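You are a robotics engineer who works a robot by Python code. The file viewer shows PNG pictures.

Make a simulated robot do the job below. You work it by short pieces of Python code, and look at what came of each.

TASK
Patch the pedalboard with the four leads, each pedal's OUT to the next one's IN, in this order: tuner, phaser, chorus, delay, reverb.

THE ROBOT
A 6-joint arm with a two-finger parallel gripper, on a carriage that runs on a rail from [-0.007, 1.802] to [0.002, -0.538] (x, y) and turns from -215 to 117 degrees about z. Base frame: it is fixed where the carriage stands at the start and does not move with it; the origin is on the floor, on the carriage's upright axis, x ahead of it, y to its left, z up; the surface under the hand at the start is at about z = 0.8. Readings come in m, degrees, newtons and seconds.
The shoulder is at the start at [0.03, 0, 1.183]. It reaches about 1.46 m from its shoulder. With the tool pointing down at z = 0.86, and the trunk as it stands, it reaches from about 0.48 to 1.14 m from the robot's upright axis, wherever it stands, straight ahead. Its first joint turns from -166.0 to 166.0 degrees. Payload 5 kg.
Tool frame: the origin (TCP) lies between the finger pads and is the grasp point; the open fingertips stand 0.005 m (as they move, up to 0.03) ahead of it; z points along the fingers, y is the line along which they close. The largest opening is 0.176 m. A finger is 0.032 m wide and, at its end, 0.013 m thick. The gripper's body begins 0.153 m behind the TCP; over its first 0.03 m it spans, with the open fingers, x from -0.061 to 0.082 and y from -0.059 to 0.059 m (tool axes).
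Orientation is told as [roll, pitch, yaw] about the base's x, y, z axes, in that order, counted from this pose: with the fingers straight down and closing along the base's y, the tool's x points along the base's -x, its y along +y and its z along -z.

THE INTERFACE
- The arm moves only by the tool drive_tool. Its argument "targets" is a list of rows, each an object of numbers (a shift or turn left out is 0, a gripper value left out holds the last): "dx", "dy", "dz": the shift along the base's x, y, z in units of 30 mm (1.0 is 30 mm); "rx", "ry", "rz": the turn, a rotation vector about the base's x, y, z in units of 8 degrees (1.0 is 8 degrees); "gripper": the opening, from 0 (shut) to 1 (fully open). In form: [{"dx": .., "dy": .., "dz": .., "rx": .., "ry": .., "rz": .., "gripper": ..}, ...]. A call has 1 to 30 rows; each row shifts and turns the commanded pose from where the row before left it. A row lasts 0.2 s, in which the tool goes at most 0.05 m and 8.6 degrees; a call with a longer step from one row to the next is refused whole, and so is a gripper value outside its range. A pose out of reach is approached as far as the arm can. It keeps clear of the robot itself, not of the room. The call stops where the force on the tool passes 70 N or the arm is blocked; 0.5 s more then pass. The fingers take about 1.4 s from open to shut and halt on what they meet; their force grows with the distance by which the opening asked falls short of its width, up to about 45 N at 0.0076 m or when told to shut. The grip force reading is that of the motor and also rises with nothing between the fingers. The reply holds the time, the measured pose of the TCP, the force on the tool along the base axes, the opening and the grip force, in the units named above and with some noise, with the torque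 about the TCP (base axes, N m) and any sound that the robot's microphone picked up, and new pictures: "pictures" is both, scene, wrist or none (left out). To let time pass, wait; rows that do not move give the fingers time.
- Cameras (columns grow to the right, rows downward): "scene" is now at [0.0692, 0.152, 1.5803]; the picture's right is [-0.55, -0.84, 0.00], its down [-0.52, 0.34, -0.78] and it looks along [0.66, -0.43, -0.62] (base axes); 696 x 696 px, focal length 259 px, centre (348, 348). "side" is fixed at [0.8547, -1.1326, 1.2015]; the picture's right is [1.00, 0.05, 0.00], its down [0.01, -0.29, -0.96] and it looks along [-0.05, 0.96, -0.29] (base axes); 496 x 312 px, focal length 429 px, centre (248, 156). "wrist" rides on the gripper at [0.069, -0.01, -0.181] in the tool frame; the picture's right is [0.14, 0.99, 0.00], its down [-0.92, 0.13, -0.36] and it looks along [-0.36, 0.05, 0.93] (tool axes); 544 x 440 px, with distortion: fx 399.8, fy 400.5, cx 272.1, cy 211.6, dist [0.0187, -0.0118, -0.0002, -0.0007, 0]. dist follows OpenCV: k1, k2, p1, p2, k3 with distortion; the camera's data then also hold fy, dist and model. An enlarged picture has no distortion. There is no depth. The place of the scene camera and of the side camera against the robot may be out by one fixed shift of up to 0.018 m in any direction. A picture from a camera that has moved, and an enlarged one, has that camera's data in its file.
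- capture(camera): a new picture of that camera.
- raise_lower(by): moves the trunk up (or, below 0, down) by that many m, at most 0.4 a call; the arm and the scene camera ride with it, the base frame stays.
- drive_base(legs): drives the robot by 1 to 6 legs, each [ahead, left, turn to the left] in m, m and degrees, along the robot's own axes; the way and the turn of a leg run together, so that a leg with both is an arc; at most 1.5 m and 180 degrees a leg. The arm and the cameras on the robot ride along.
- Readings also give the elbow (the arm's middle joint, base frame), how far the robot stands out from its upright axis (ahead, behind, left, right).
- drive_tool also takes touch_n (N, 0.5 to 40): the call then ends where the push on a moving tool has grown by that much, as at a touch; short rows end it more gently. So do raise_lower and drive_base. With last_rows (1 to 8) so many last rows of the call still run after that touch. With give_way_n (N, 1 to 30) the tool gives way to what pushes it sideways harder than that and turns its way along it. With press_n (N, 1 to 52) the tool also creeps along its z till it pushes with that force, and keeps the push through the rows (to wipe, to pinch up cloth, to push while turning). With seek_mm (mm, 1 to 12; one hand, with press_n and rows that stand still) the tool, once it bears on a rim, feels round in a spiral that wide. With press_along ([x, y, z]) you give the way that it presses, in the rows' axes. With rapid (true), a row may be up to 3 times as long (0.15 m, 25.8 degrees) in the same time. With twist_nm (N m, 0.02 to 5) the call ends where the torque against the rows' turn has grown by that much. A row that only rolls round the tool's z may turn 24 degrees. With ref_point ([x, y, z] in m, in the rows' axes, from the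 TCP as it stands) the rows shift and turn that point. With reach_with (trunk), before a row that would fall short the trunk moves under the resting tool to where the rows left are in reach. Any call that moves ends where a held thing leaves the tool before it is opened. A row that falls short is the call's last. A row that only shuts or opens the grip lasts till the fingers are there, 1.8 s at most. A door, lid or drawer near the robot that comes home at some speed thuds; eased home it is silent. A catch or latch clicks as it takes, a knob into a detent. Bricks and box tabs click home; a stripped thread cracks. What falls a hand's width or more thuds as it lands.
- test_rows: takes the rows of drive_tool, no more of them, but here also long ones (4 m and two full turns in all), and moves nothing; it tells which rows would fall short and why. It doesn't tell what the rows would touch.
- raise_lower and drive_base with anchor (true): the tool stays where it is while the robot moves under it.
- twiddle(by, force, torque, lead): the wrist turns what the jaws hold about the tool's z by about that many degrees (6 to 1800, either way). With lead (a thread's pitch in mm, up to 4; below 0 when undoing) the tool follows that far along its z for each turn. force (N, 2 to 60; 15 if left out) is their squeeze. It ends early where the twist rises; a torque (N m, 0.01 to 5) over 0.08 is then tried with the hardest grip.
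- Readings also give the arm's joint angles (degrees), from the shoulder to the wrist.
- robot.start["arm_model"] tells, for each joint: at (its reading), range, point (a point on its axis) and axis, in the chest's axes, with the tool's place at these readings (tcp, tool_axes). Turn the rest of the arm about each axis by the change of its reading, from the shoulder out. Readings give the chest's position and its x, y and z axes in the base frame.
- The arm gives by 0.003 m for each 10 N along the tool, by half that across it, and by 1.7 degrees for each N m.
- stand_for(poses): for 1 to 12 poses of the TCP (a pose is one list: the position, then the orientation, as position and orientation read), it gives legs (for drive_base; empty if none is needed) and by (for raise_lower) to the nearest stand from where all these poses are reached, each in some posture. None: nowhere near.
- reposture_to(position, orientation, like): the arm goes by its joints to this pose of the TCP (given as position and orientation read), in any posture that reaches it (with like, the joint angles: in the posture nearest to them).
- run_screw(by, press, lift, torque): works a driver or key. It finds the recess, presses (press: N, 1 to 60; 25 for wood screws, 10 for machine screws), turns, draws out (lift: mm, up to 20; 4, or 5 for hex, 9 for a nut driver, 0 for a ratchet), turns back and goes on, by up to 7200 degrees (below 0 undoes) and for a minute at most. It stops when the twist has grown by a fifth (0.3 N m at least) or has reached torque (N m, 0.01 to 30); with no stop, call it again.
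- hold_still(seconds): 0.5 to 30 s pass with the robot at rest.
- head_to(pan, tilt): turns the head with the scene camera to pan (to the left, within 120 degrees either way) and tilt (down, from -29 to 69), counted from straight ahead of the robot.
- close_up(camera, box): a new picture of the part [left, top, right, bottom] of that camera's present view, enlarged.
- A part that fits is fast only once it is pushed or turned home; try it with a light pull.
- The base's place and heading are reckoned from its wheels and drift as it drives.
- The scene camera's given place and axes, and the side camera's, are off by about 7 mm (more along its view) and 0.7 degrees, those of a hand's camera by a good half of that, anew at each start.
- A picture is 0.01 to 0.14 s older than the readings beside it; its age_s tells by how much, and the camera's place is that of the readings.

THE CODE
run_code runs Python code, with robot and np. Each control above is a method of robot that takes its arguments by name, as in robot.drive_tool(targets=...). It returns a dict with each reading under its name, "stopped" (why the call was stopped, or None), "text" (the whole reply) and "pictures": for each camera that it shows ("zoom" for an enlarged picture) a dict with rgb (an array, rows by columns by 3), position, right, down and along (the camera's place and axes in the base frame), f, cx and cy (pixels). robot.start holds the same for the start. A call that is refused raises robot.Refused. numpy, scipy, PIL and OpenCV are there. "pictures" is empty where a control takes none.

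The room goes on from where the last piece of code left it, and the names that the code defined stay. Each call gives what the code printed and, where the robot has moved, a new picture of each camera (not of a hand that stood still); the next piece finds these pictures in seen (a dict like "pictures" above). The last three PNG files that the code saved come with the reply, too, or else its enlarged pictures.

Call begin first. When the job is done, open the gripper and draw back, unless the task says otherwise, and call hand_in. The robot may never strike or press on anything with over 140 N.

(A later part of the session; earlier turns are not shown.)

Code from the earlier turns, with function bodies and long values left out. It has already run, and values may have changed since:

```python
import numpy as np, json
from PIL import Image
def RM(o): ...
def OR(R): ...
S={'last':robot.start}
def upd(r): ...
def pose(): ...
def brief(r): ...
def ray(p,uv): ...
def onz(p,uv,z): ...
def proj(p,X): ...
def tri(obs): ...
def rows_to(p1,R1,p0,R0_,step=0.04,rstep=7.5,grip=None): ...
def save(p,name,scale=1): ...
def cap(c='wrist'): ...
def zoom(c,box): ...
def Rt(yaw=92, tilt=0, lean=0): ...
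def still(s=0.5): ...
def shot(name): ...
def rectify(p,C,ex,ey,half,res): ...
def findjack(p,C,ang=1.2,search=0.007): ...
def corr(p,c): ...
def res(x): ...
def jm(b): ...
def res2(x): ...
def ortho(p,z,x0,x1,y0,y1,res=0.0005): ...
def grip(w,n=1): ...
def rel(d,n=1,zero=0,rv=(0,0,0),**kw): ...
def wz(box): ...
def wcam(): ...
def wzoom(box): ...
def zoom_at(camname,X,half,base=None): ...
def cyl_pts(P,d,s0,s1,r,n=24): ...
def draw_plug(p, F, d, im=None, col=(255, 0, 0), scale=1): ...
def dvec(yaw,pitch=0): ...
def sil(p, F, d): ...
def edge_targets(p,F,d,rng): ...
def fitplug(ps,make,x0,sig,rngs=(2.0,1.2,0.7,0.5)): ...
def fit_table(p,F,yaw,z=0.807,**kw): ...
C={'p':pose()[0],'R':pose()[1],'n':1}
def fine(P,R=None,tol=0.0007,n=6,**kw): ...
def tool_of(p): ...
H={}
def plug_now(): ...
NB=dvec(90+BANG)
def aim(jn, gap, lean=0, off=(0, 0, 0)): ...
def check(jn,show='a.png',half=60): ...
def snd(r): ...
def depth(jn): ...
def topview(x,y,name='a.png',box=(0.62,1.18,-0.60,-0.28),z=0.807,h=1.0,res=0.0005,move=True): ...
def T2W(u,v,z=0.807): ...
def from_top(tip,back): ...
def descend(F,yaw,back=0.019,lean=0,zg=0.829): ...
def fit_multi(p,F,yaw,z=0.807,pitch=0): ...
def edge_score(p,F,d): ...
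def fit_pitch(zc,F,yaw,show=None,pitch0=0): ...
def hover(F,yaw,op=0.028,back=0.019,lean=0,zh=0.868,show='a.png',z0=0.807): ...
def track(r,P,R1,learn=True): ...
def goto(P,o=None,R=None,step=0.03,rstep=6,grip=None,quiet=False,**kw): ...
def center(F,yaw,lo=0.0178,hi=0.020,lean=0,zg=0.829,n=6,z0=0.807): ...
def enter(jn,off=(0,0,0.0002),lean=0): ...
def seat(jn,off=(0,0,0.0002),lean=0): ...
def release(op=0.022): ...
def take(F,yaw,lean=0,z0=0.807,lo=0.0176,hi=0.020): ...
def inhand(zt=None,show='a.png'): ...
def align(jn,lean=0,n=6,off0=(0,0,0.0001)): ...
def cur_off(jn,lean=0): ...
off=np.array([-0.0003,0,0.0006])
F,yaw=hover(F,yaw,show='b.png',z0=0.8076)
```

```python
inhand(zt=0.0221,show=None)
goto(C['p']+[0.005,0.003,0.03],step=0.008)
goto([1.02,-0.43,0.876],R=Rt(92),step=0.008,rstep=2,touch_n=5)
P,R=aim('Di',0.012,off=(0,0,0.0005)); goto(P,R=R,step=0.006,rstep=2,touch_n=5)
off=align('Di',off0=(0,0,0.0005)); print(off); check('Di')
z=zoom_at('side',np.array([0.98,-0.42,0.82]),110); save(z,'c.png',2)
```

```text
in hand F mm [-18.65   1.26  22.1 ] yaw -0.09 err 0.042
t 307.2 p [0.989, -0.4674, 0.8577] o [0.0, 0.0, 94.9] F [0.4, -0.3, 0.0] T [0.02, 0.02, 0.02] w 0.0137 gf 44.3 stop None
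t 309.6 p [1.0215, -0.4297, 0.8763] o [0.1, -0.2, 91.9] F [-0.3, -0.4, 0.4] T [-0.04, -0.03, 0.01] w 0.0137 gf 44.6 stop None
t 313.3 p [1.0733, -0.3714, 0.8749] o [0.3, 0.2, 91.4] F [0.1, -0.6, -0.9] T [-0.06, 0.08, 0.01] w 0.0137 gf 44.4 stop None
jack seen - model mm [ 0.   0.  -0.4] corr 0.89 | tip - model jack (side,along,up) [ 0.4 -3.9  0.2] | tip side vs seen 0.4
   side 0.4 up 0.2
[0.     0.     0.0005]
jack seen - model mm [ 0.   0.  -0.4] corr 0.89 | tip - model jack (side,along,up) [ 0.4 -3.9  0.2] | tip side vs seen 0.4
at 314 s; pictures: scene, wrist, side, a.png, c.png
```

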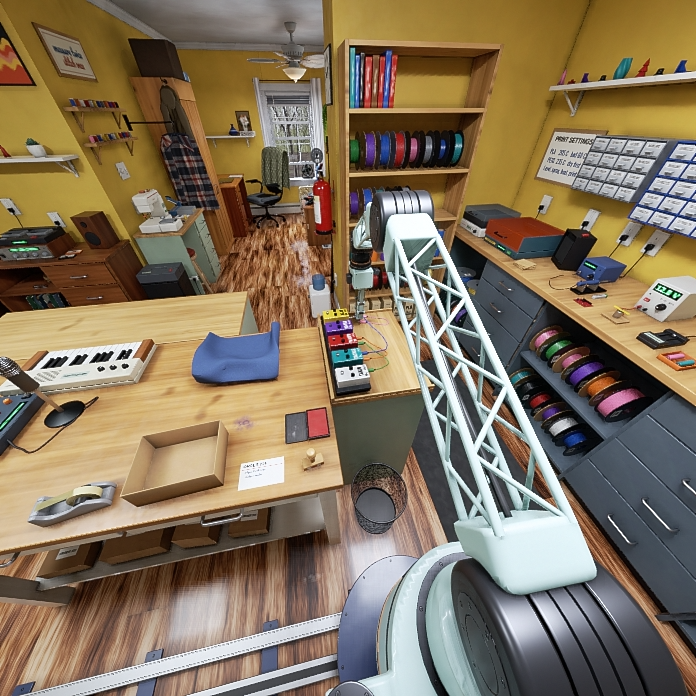

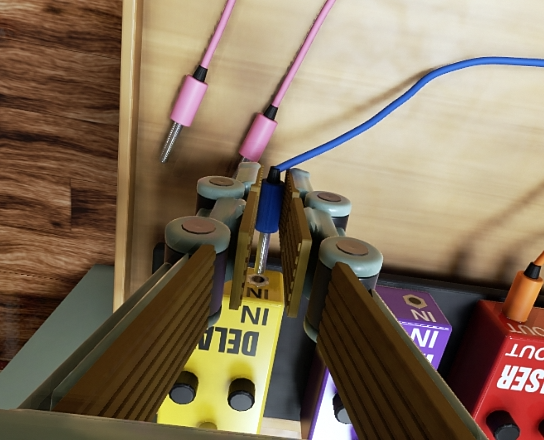

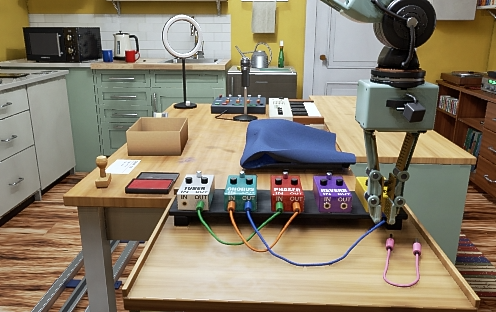

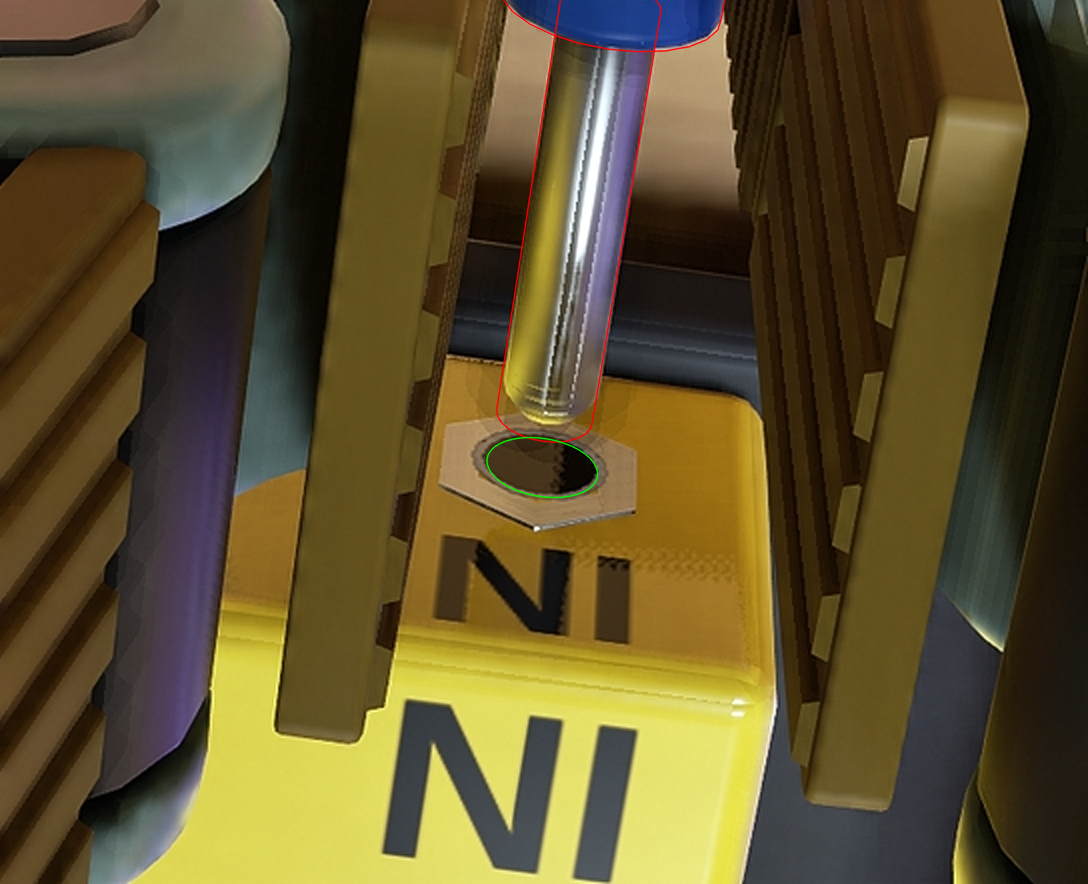

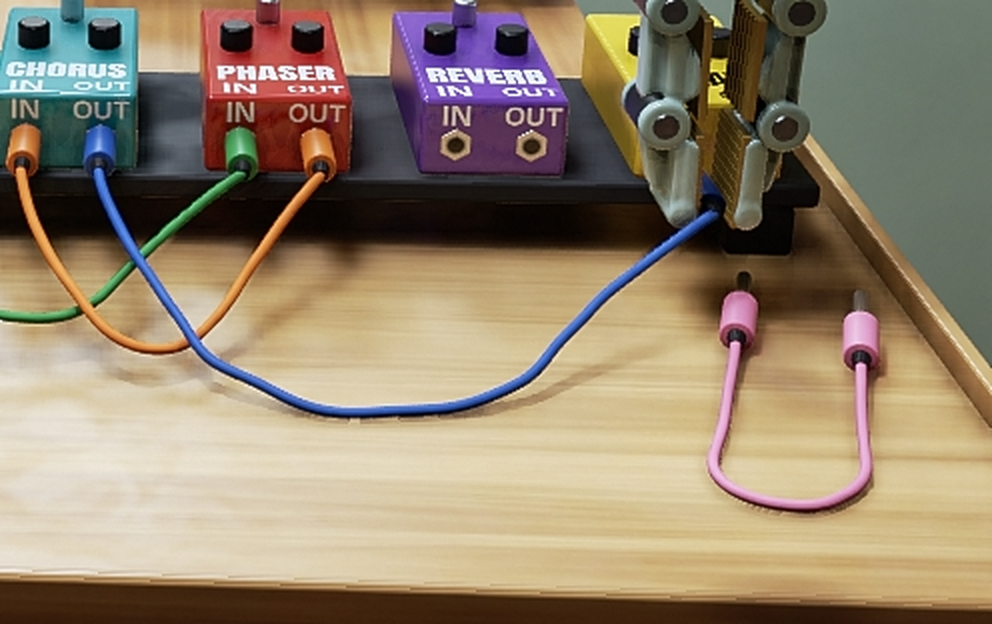

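```python
if enter('Di',off):
    print('snap',seat('Di',off))
check('Di')
```

```text
t 316.5 p [1.0736, -0.3521, 0.873] o [0.2, 0.0, 91.2] F [-2.0, -1.3, -1.8] T [-0.13, 0.06, 0.08] w 0.0137 gf 44.9 stop None
depth 6.5 []
t 318.1 p [1.0723, -0.3426, 0.8734] o [0.2, 0.3, 91.3] F [-1.0, -3.1, -1.7] T [-0.16, 0.03, 0.12] w 0.0137 gf 44.8 stop None
depth 15.9 []
t 319.6 p [1.0735, -0.3391, 0.8738] o [0.3, 0.4, 91.3] F [-4.5, -11.3, -1.2] T [-0.26, 0.03, 0.16] w 0.0137 gf 44.7 stop None
depth 19.4 []
t 320.7 p [1.0735, -0.3306, 0.8739] o [0.2, 0.3, 91.5] F [-4.5, -8.4, 0.6] T [-0.22, 0.04, 0.21] w 0.0137 gf 44.8 stop None
depth 27.9 []
t 321.5 p [1.0732, -0.3307, 0.8737] o [0.2, 0.3, 91.3] F [-2.7, -9.5, 0.4] T [-0.19, 0.07, 0.1] w 0.0137 gf 44.4 stop None
depth 27.8 ['heard: snap']
t 322.2 p [1.0727, -0.3283, 0.8724] o [0.3, 0.5, 91.3] F [-2.9, -11.4, -1.5] T [-0.39, 0.06, 0.06] w 0.0137 gf 44.6 stop None
depth 30.2 []
snap True
jack seen - model mm [2.2 0.  4. ] corr 0.4 | tip - model jack (side,along,up) [ 0.6 30.1  0.2] | tip side vs seen -1.6
at 322 s; pictures: scene, wrist, side, a.png
```

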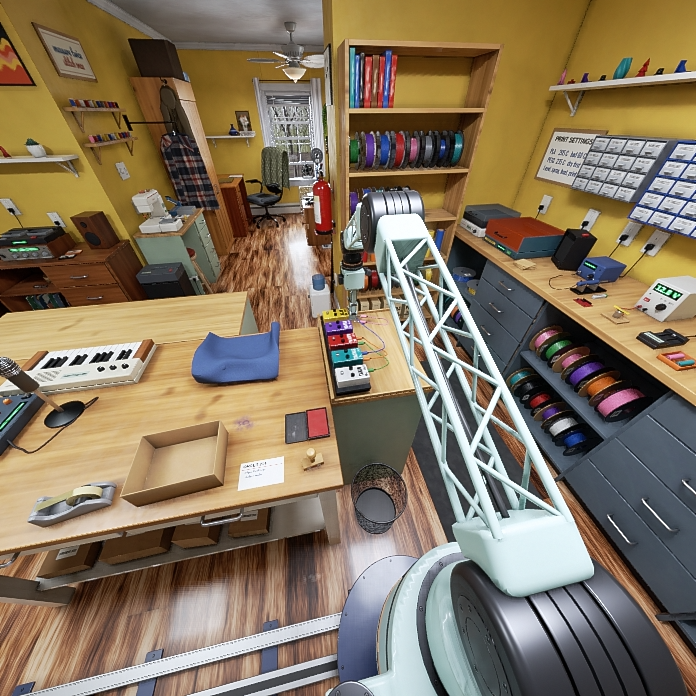

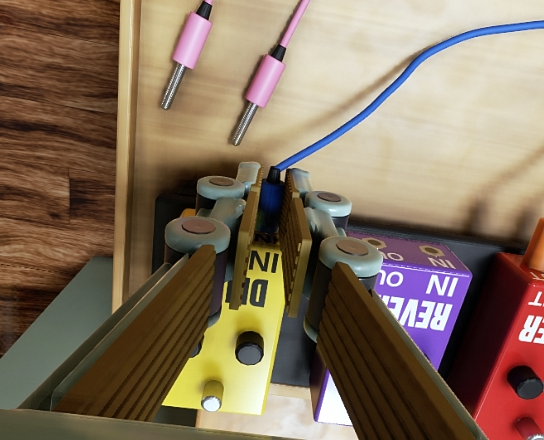

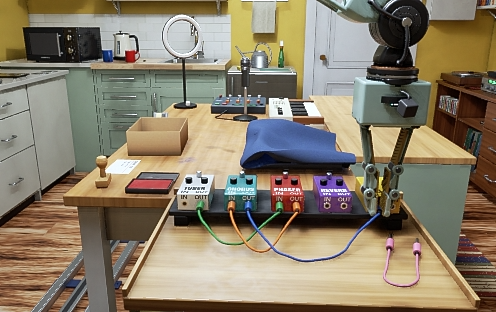

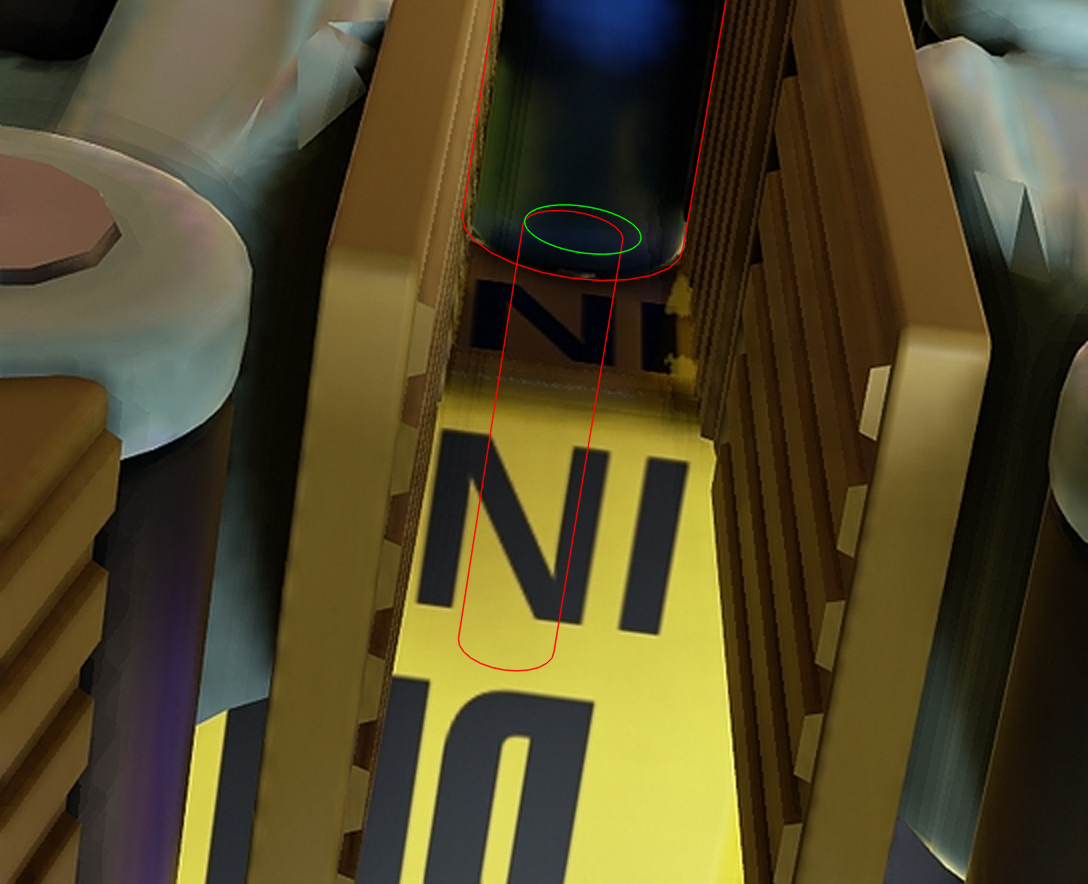

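```python
r=goto(C['p']+NB*0.0015,step=0.0015); print(depth('Di'))
goto(C['p']-NB*0.0015,step=0.0015)
release(op=0.021)
F,yaw=from_top((795,189),(754,327)); print(F,yaw)
G=F-0.019*dvec(yaw)
goto([G[0],G[1]-0.008,0.92],R=Rt(yaw),grip=0.027/0.176); grip(0.027)
goto([G[0],G[1]-0.008,0.862],step=0.012,touch_n=4); still()
z=zoom_at('wrist',F,70); F,yaw=fit_multi(z,F,yaw,z=0.808); Image.fromarray(draw_plug(z,F,dvec(yaw),scale=2)).save('a.png')
print(S['last']['joint angles'])
```

```text
t 322.7 p [1.0728, -0.3283, 0.8723] o [0.3, 0.4, 91.3] F [-6.9, -13.1, 0.3] T [-0.23, 0.16, 0.16] w 0.0137 gf 44.7 stop None
30.2
t 323.3 p [1.0728, -0.3283, 0.8723] o [0.3, 0.4, 91.3] F [-3.0, -11.5, 0.1] T [-0.24, 0.1, 0.11] w 0.0137 gf 44.5 stop None
t 324.3 p [1.0727, -0.3283, 0.8723] o [0.3, 0.4, 91.3] F [-2.1, -9.0, -2.7] T [-0.23, 0.03, 0.07] w 0.0137 gf 44.6 stop None
t 325.7 p [1.0729, -0.3279, 0.8722] o [0.3, 0.4, 91.2] F [-0.1, 0.3, 0.4] T [0.01, 0.02, 0.01] w 0.0213 gf 0.1 stop None
t 327.3 p [1.0761, -0.3291, 0.9032] o [0.1, -0.1, 91.2] F [0.0, 0.4, 0.5] T [-0.02, -0.05, -0.01] w 0.0213 gf 0.0 stop None
t 328.4 p [1.0731, -0.3384, 0.9339] o [0.1, -0.1, 91.3] F [-0.2, 0.2, 0.3] T [0.03, 0.03, -0.01] w 0.0213 gf 0.0 stop None
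[ 1.08959847 -0.37387833  0.807     ] 73.45323918381895
t 329.4 p [1.0854, -0.4014, 0.919] o [0.1, -0.4, 73.3] F [0.7, -0.1, -0.5] T [0.0, 0.03, -0.01] w 0.0269 gf 0.1 stop None
t 329.8 p [1.0852, -0.4015, 0.9193] o [-0.1, -0.2, 73.4] F [0.7, 0.1, 1.3] T [-0.01, -0.02, -0.03] w 0.0269 gf 0.1 stop None
t 332.5 p [1.0841, -0.3995, 0.8622] o [0.0, -0.2, 73.4] F [0.0, 0.8, -0.6] T [0.04, -0.01, 0.0] w 0.0269 gf 0.0 stop None
fit [ 1.0886 -0.3726 72.1321] err 0.032 score 7.27
[4.0, 68.5, 0.0, 49.9, 0.2, 61.5, -77.4]
at 333 s; pictures: scene, wrist, side, a.png
```

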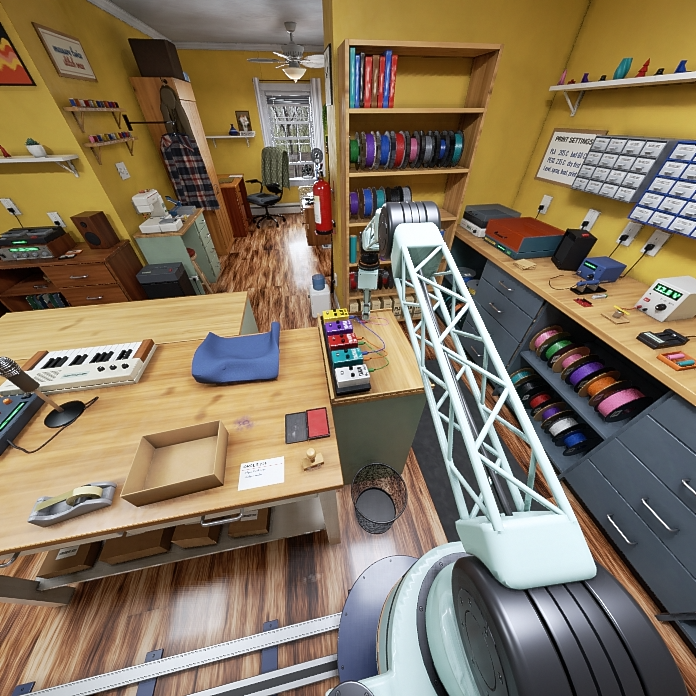

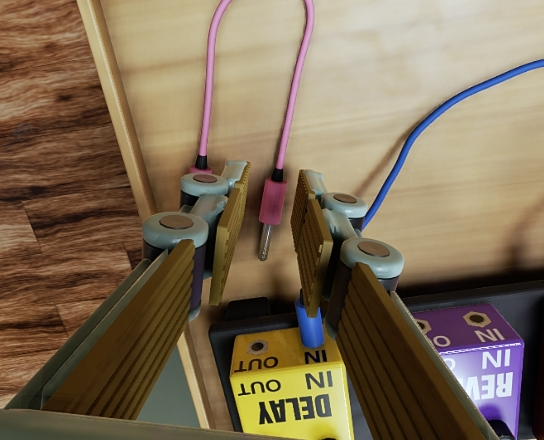

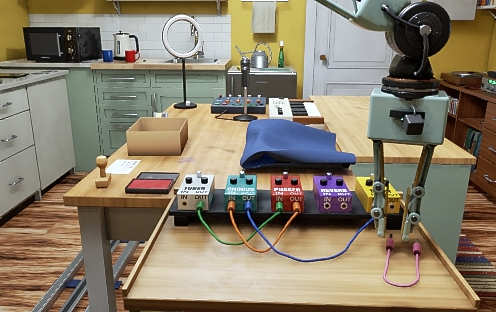

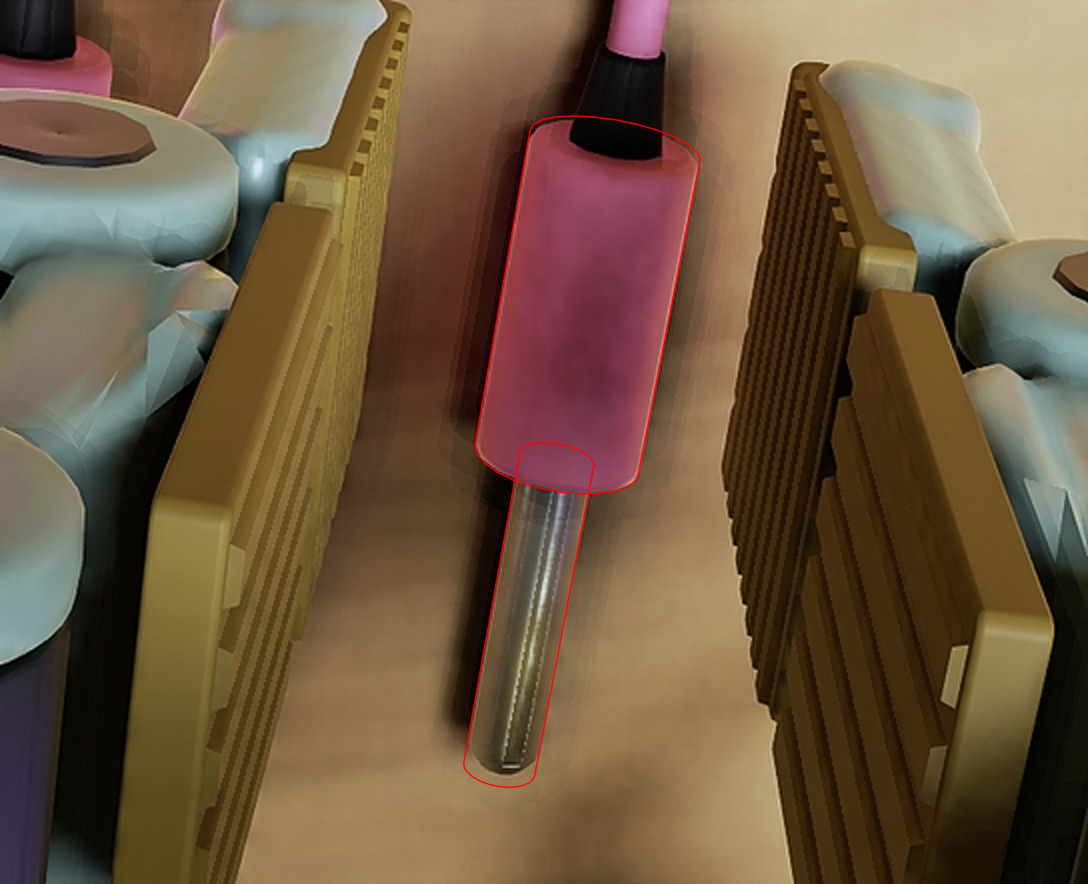

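```python
take(F,yaw,z0=0.808)
z=zoom_at('side',np.array([1.07,-0.38,0.83]),60); save(z,'c.png',2)
```

```text
t 335.7 p [1.0846, -0.3915, 0.8285] o [0.1, 0.1, 72.2] F [-0.3, -0.3, -0.7] T [0.01, 0.03, -0.01] w 0.0269 gf 0.1 stop None
fit [ 1.0889 -0.3727 72.1935] err mm 0.019
F in tool mm [-20.3   0.7  22. ] cam z 0.829
fit [ 1.0888 -0.3731 72.1921] err mm 0.025
  F in tool [-19.8   0.7  21. ] z 0.829
t 336.9 p [1.0846, -0.3915, 0.8285] o [0.0, 0.1, 72.2] F [-0.2, 0.2, 0.1] T [0.03, -0.03, 0.0] w 0.0135 gf 44.5 stop None
zt 0.02097531459713131 0.020499999999999963
in hand F mm [-19.69   1.23  20.79] yaw 0.53 err 0.036
at 337 s; pictures: scene, wrist, side, a.png, c.png
```

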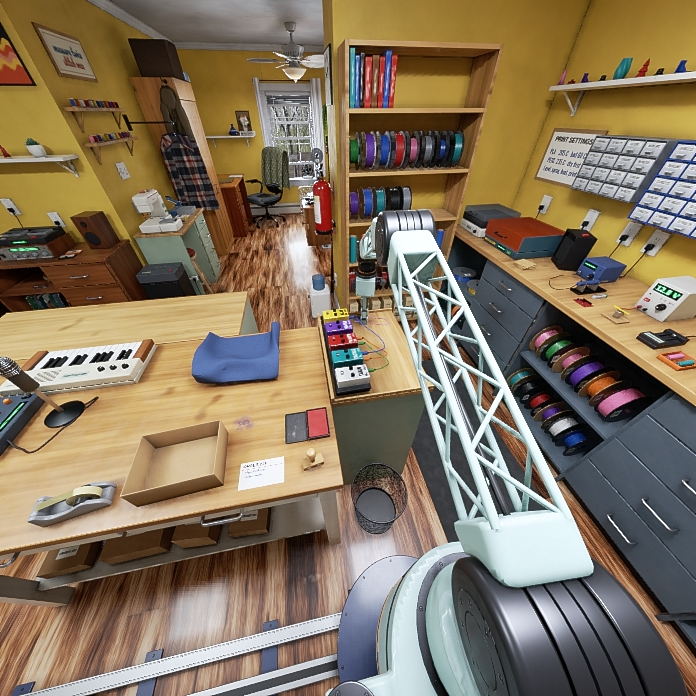

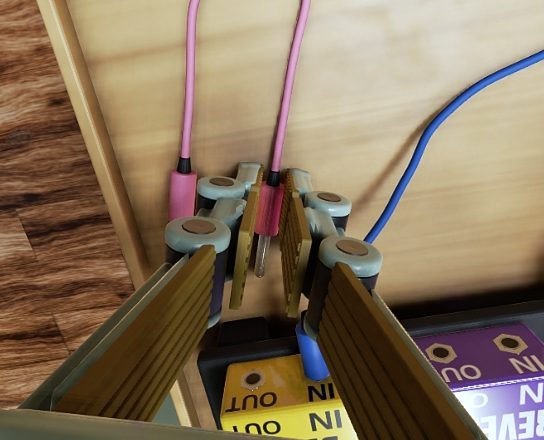

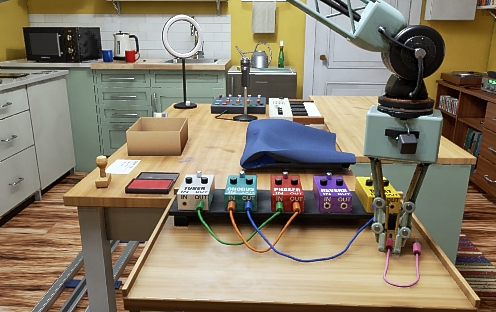

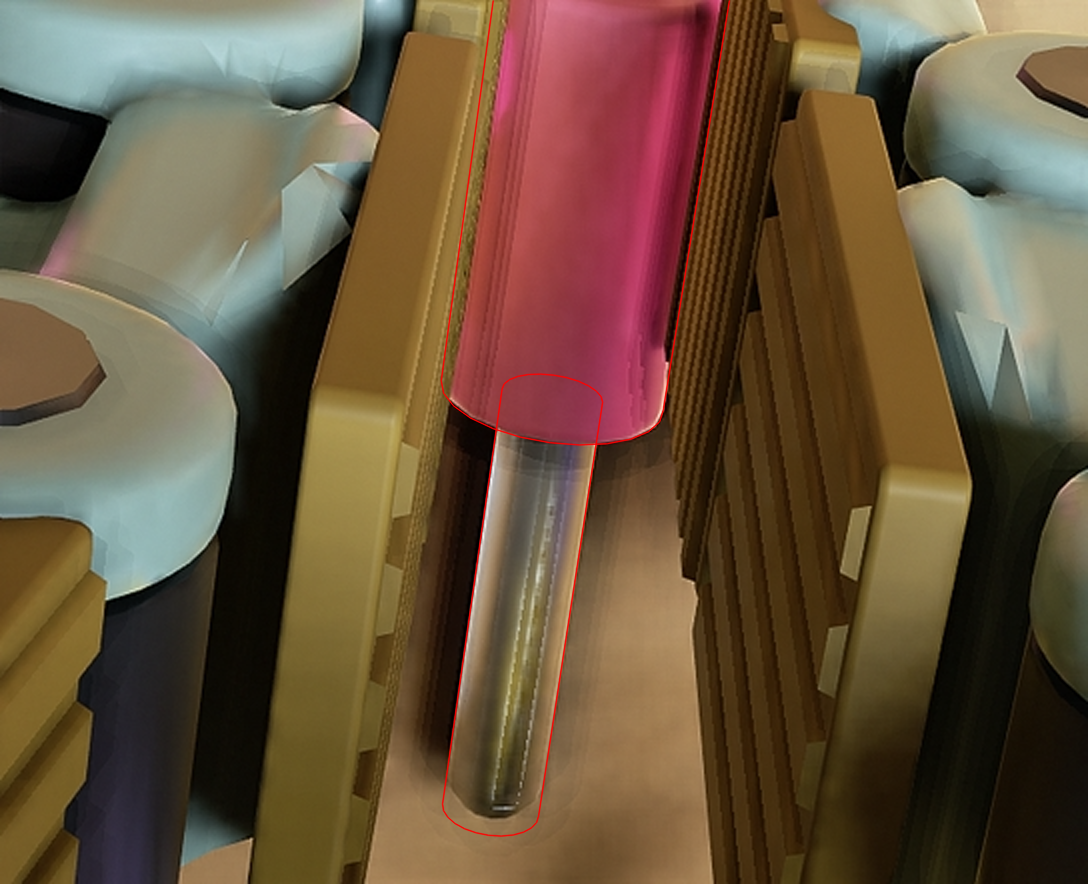

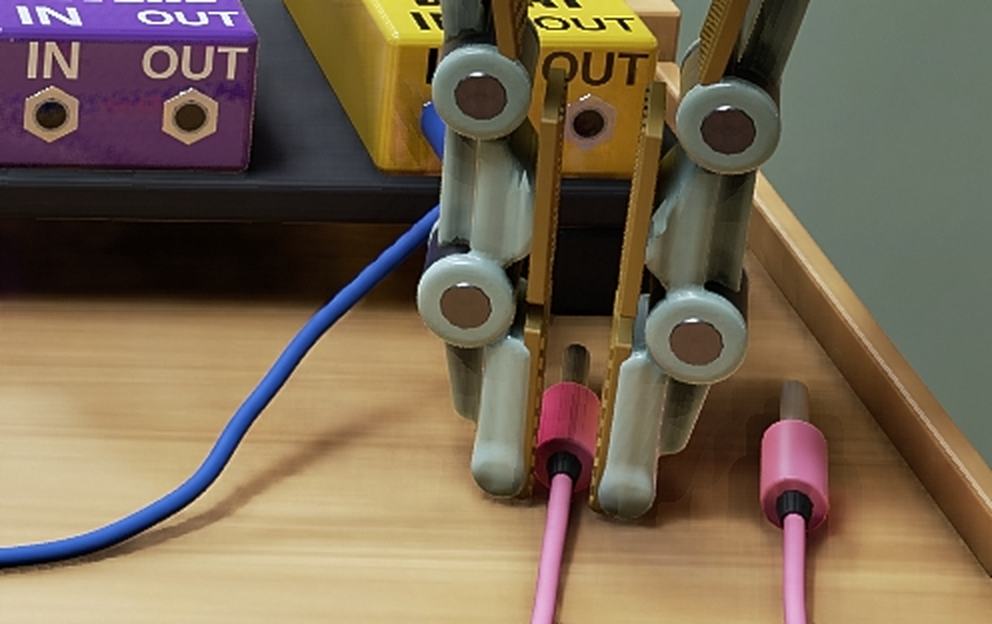

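```python
inhand(zt=0.0213,show=None)
goto(C['p']+[-0.002,-0.012,0.02],step=0.006)
goto([1.075,-0.41,0.89],R=Rt(76),step=0.008,rstep=2,touch_n=5)
goto([1.01,-0.40,0.892],R=Rt(88),step=0.008,rstep=2,touch_n=5)
P,R=aim('Ri',0.012,off=(0,0,0.0005)); goto([P[0],P[1],0.888],R=R,step=0.006,rstep=2,touch_n=5)
goto(P,R=R,step=0.004,touch_n=5)
off=align('Ri',off0=(0,0,0.0005)); print(off); check('Ri')
z=zoom_at('side',np.array([1.02,-0.40,0.82]),90); save(z,'c.png',2)
```

```text
in hand F mm [-19.95   1.27  21.3 ] yaw 0.49 err 0.029
t 338.2 p [1.0812, -0.4033, 0.8481] o [0.1, 0.0, 72.2] F [0.2, 0.1, 0.2] T [-0.02, 0.02, 0.01] w 0.0135 gf 44.7 stop None
t 340.6 p [1.0761, -0.4098, 0.8896] o [-0.2, 0.0, 75.8] F [1.5, -0.4, -0.5] T [0.02, 0.02, -0.01] w 0.0135 gf 44.8 stop None
t 343.8 p [1.0109, -0.3993, 0.893] o [0.0, -0.2, 87.6] F [0.3, -0.4, -0.5] T [-0.06, 0.02, 0.02] w 0.0135 gf 44.1 stop None
t 346.2 p [0.9783, -0.3753, 0.8883] o [-0.3, -0.1, 90.9] F [1.3, 0.3, -0.8] T [-0.01, 0.02, -0.02] w 0.0135 gf 44.1 stop None
t 347.5 p [0.9775, -0.3746, 0.8736] o [-0.3, -0.1, 90.9] F [0.0, -0.3, -1.9] T [-0.01, 0.01, -0.01] w 0.0135 gf 44.8 stop None
jack seen - model mm [0.4 0.  0.6] corr 0.9 | tip - model jack (side,along,up) [ 0.7 -3.6  0.6] | tip side vs seen 0.3
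   side 0.3 up 0.4
[0.     0.     0.0005]
jack seen - model mm [0.4 0.  0.6] corr 0.9 | tip - model jack (side,along,up) [ 0.7 -3.6  0.6] | tip side vs seen 0.3
at 349 s; pictures: scene, wrist, side, a.png, c.png
```

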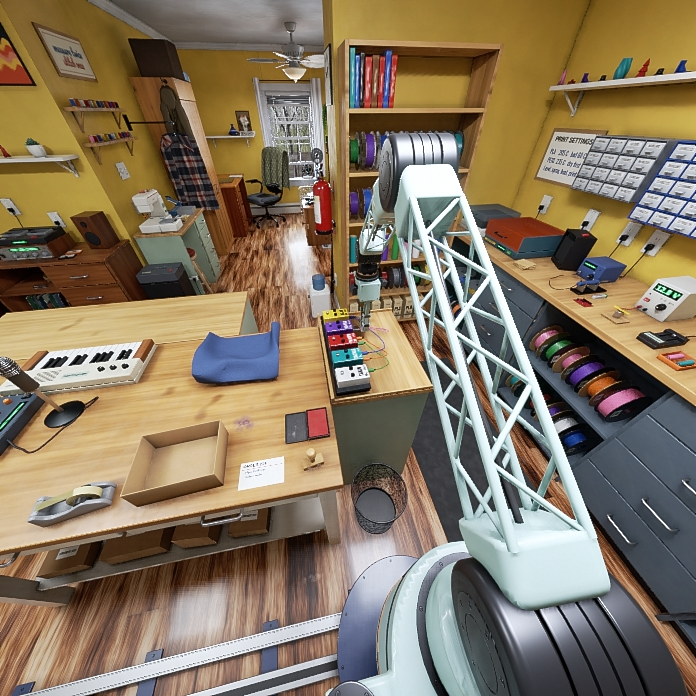

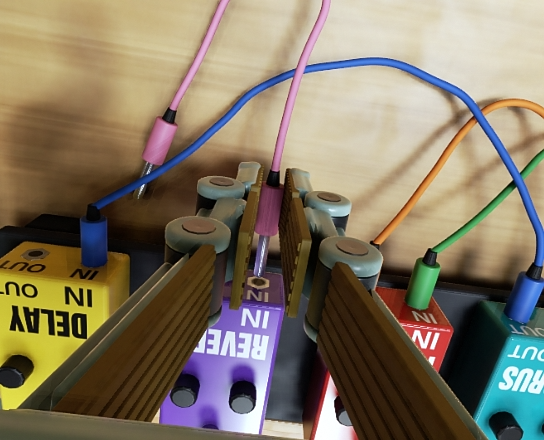

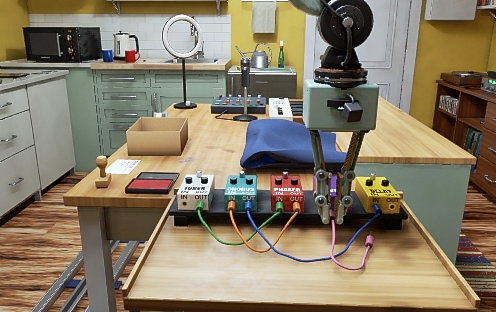

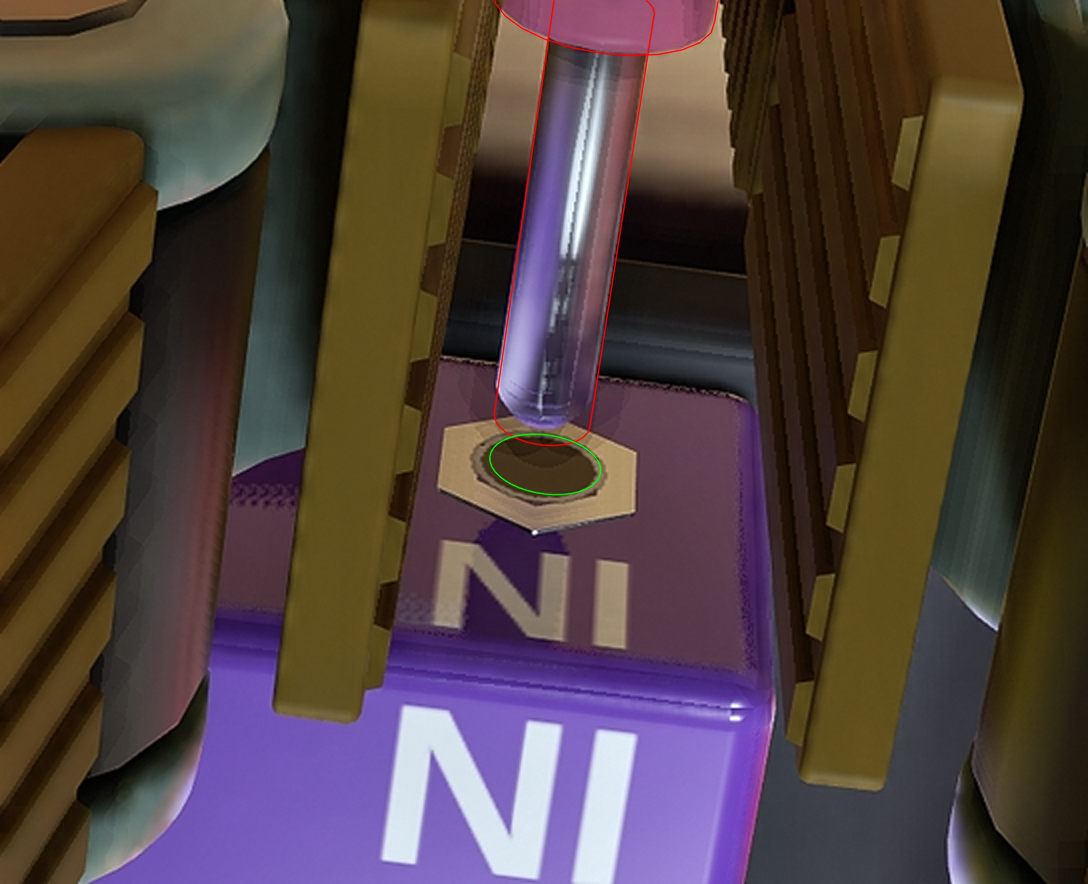

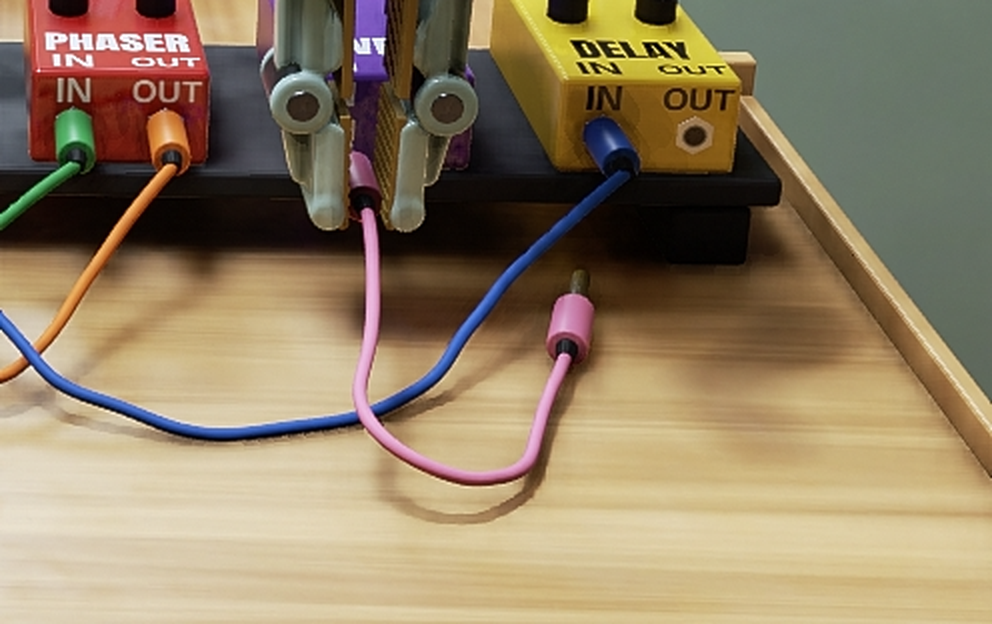

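```python
if enter('Ri',off):
    print('snap',seat('Ri',off))
check('Ri')
```

```text
t 351.3 p [0.9754, -0.3533, 0.8726] o [-0.1, 0.0, 91.0] F [-1.5, -0.3, 0.6] T [-0.03, 0.05, 0.07] w 0.0135 gf 44.3 stop None
depth 8.7 []
t 353.3 p [0.9765, -0.345, 0.8743] o [0.0, 0.2, 90.7] F [-2.2, -4.5, -0.2] T [-0.08, 0.03, 0.12] w 0.0135 gf 45.1 stop None
depth 16.9 []
t 355.1 p [0.9758, -0.3389, 0.8752] o [0.1, 0.5, 90.6] F [-2.3, -8.4, 0.0] T [-0.23, 0.04, 0.11] w 0.0135 gf 44.8 stop None
depth 22.9 []
t 356.7 p [0.9755, -0.335, 0.8737] o [0.1, 0.4, 90.6] F [-2.9, -9.4, -0.5] T [-0.24, 0.06, 0.15] w 0.0135 gf 44.8 stop None
depth 26.8 []
t 357.5 p [0.9759, -0.3324, 0.8742] o [0.0, 0.4, 90.6] F [-2.6, -9.4, 0.4] T [-0.23, 0.07, 0.12] w 0.0135 gf 44.8 stop None
depth 29.4 ['heard: snap']
t 358.2 p [0.9761, -0.3328, 0.874] o [0.0, 0.4, 90.6] F [-2.5, -10.0, 0.5] T [-0.2, 0.05, 0.13] w 0.0135 gf 44.7 stop None
depth 29.0 []
snap True
jack seen - model mm [-0.8 -0.  -3.6] corr 0.38 | tip - model jack (side,along,up) [ 0.2 30.   1.1] | tip side vs seen 1.0
at 358 s; pictures: scene, wrist, side, a.png
```

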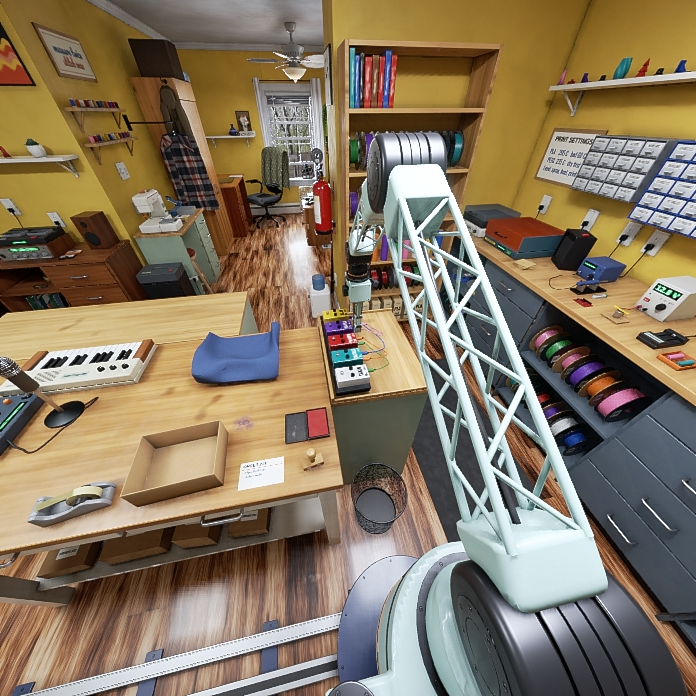

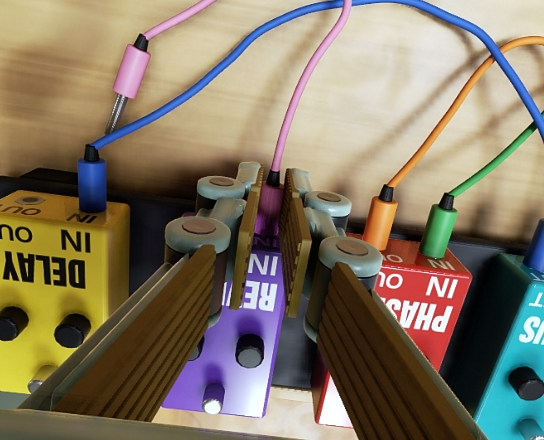

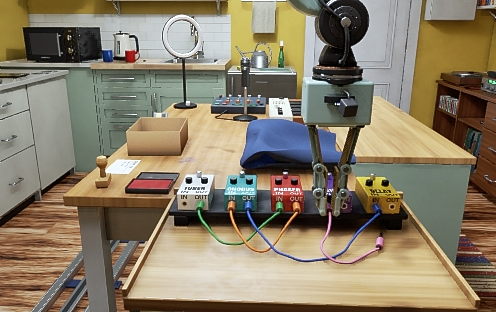

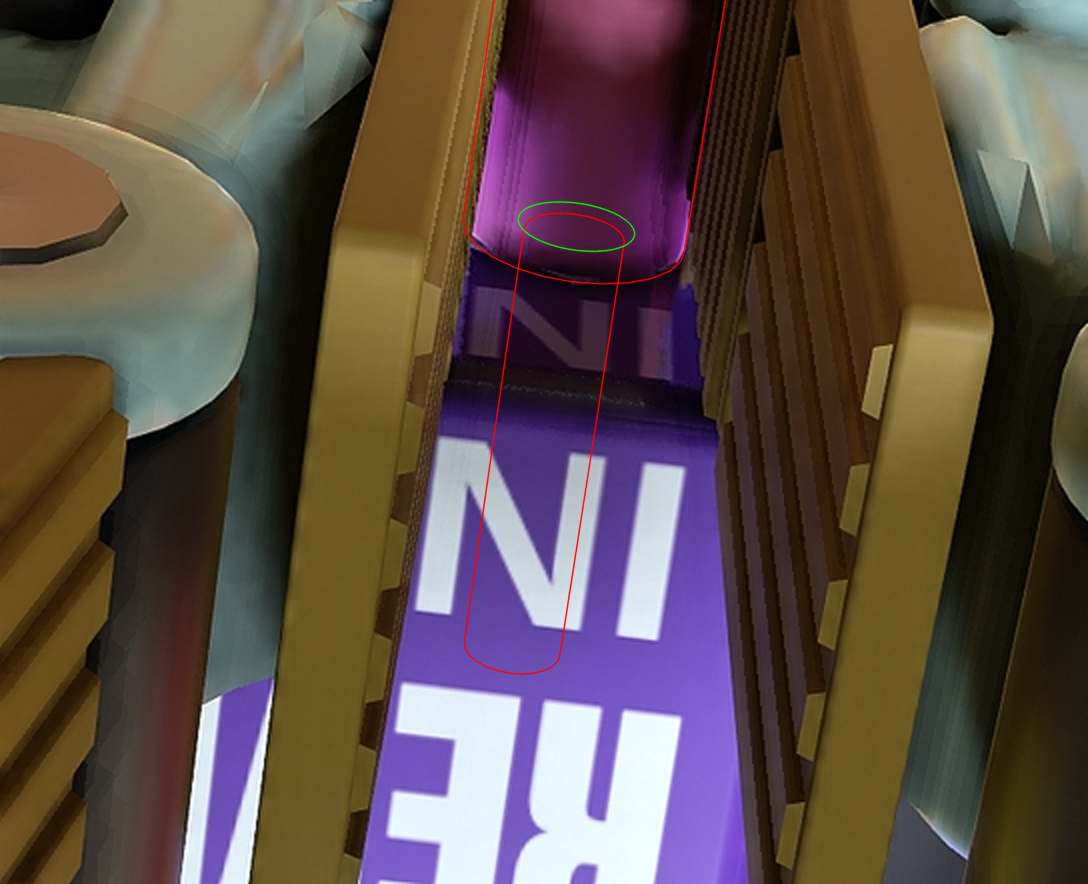

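```python
r=goto(C['p']+NB*0.002,step=0.001); print(depth('Ri'))
goto(C['p']-NB*0.002,step=0.002)
release(op=0.021)
w=topview(1.05,-0.41,box=(0.90,1.20,-0.54,-0.27),res=0.0003,h=0.98)
z=zoom_at('side',np.array([1.05,-0.39,0.82]),60); save(z,'b.png',2)
```

```text
t 358.7 p [0.9761, -0.3328, 0.874] o [0.0, 0.6, 90.6] F [-3.6, -16.8, -0.4] T [-0.34, 0.07, 0.17] w 0.0135 gf 44.9 stop None
29.0
t 359.1 p [0.9762, -0.3328, 0.874] o [0.1, 0.6, 90.6] F [-4.9, -12.7, 0.4] T [-0.26, 0.13, 0.19] w 0.0135 gf 44.1 stop None
t 360.2 p [0.9763, -0.3328, 0.8739] o [0.2, 0.4, 90.7] F [-2.7, -5.1, 0.4] T [-0.18, 0.09, 0.16] w 0.0135 gf 45.0 stop None
t 361.7 p [0.9763, -0.3332, 0.8739] o [0.1, 0.4, 90.7] F [0.6, 0.0, 0.5] T [0.05, -0.01, 0.03] w 0.0212 gf 0.0 stop None
t 363.4 p [0.9747, -0.3346, 0.9035] o [0.1, 0.4, 90.7] F [-0.3, -1.1, 0.5] T [0.03, -0.01, -0.01] w 0.0212 gf 0.0 stop None
t 364.4 p [0.9777, -0.3427, 0.9337] o [0.1, 0.3, 90.9] F [0.7, -0.3, -0.6] T [0.0, 0.07, 0.02] w 0.0212 gf 0.1 stop None
at 367 s; pictures: scene, wrist, side, a.png, b.png
```

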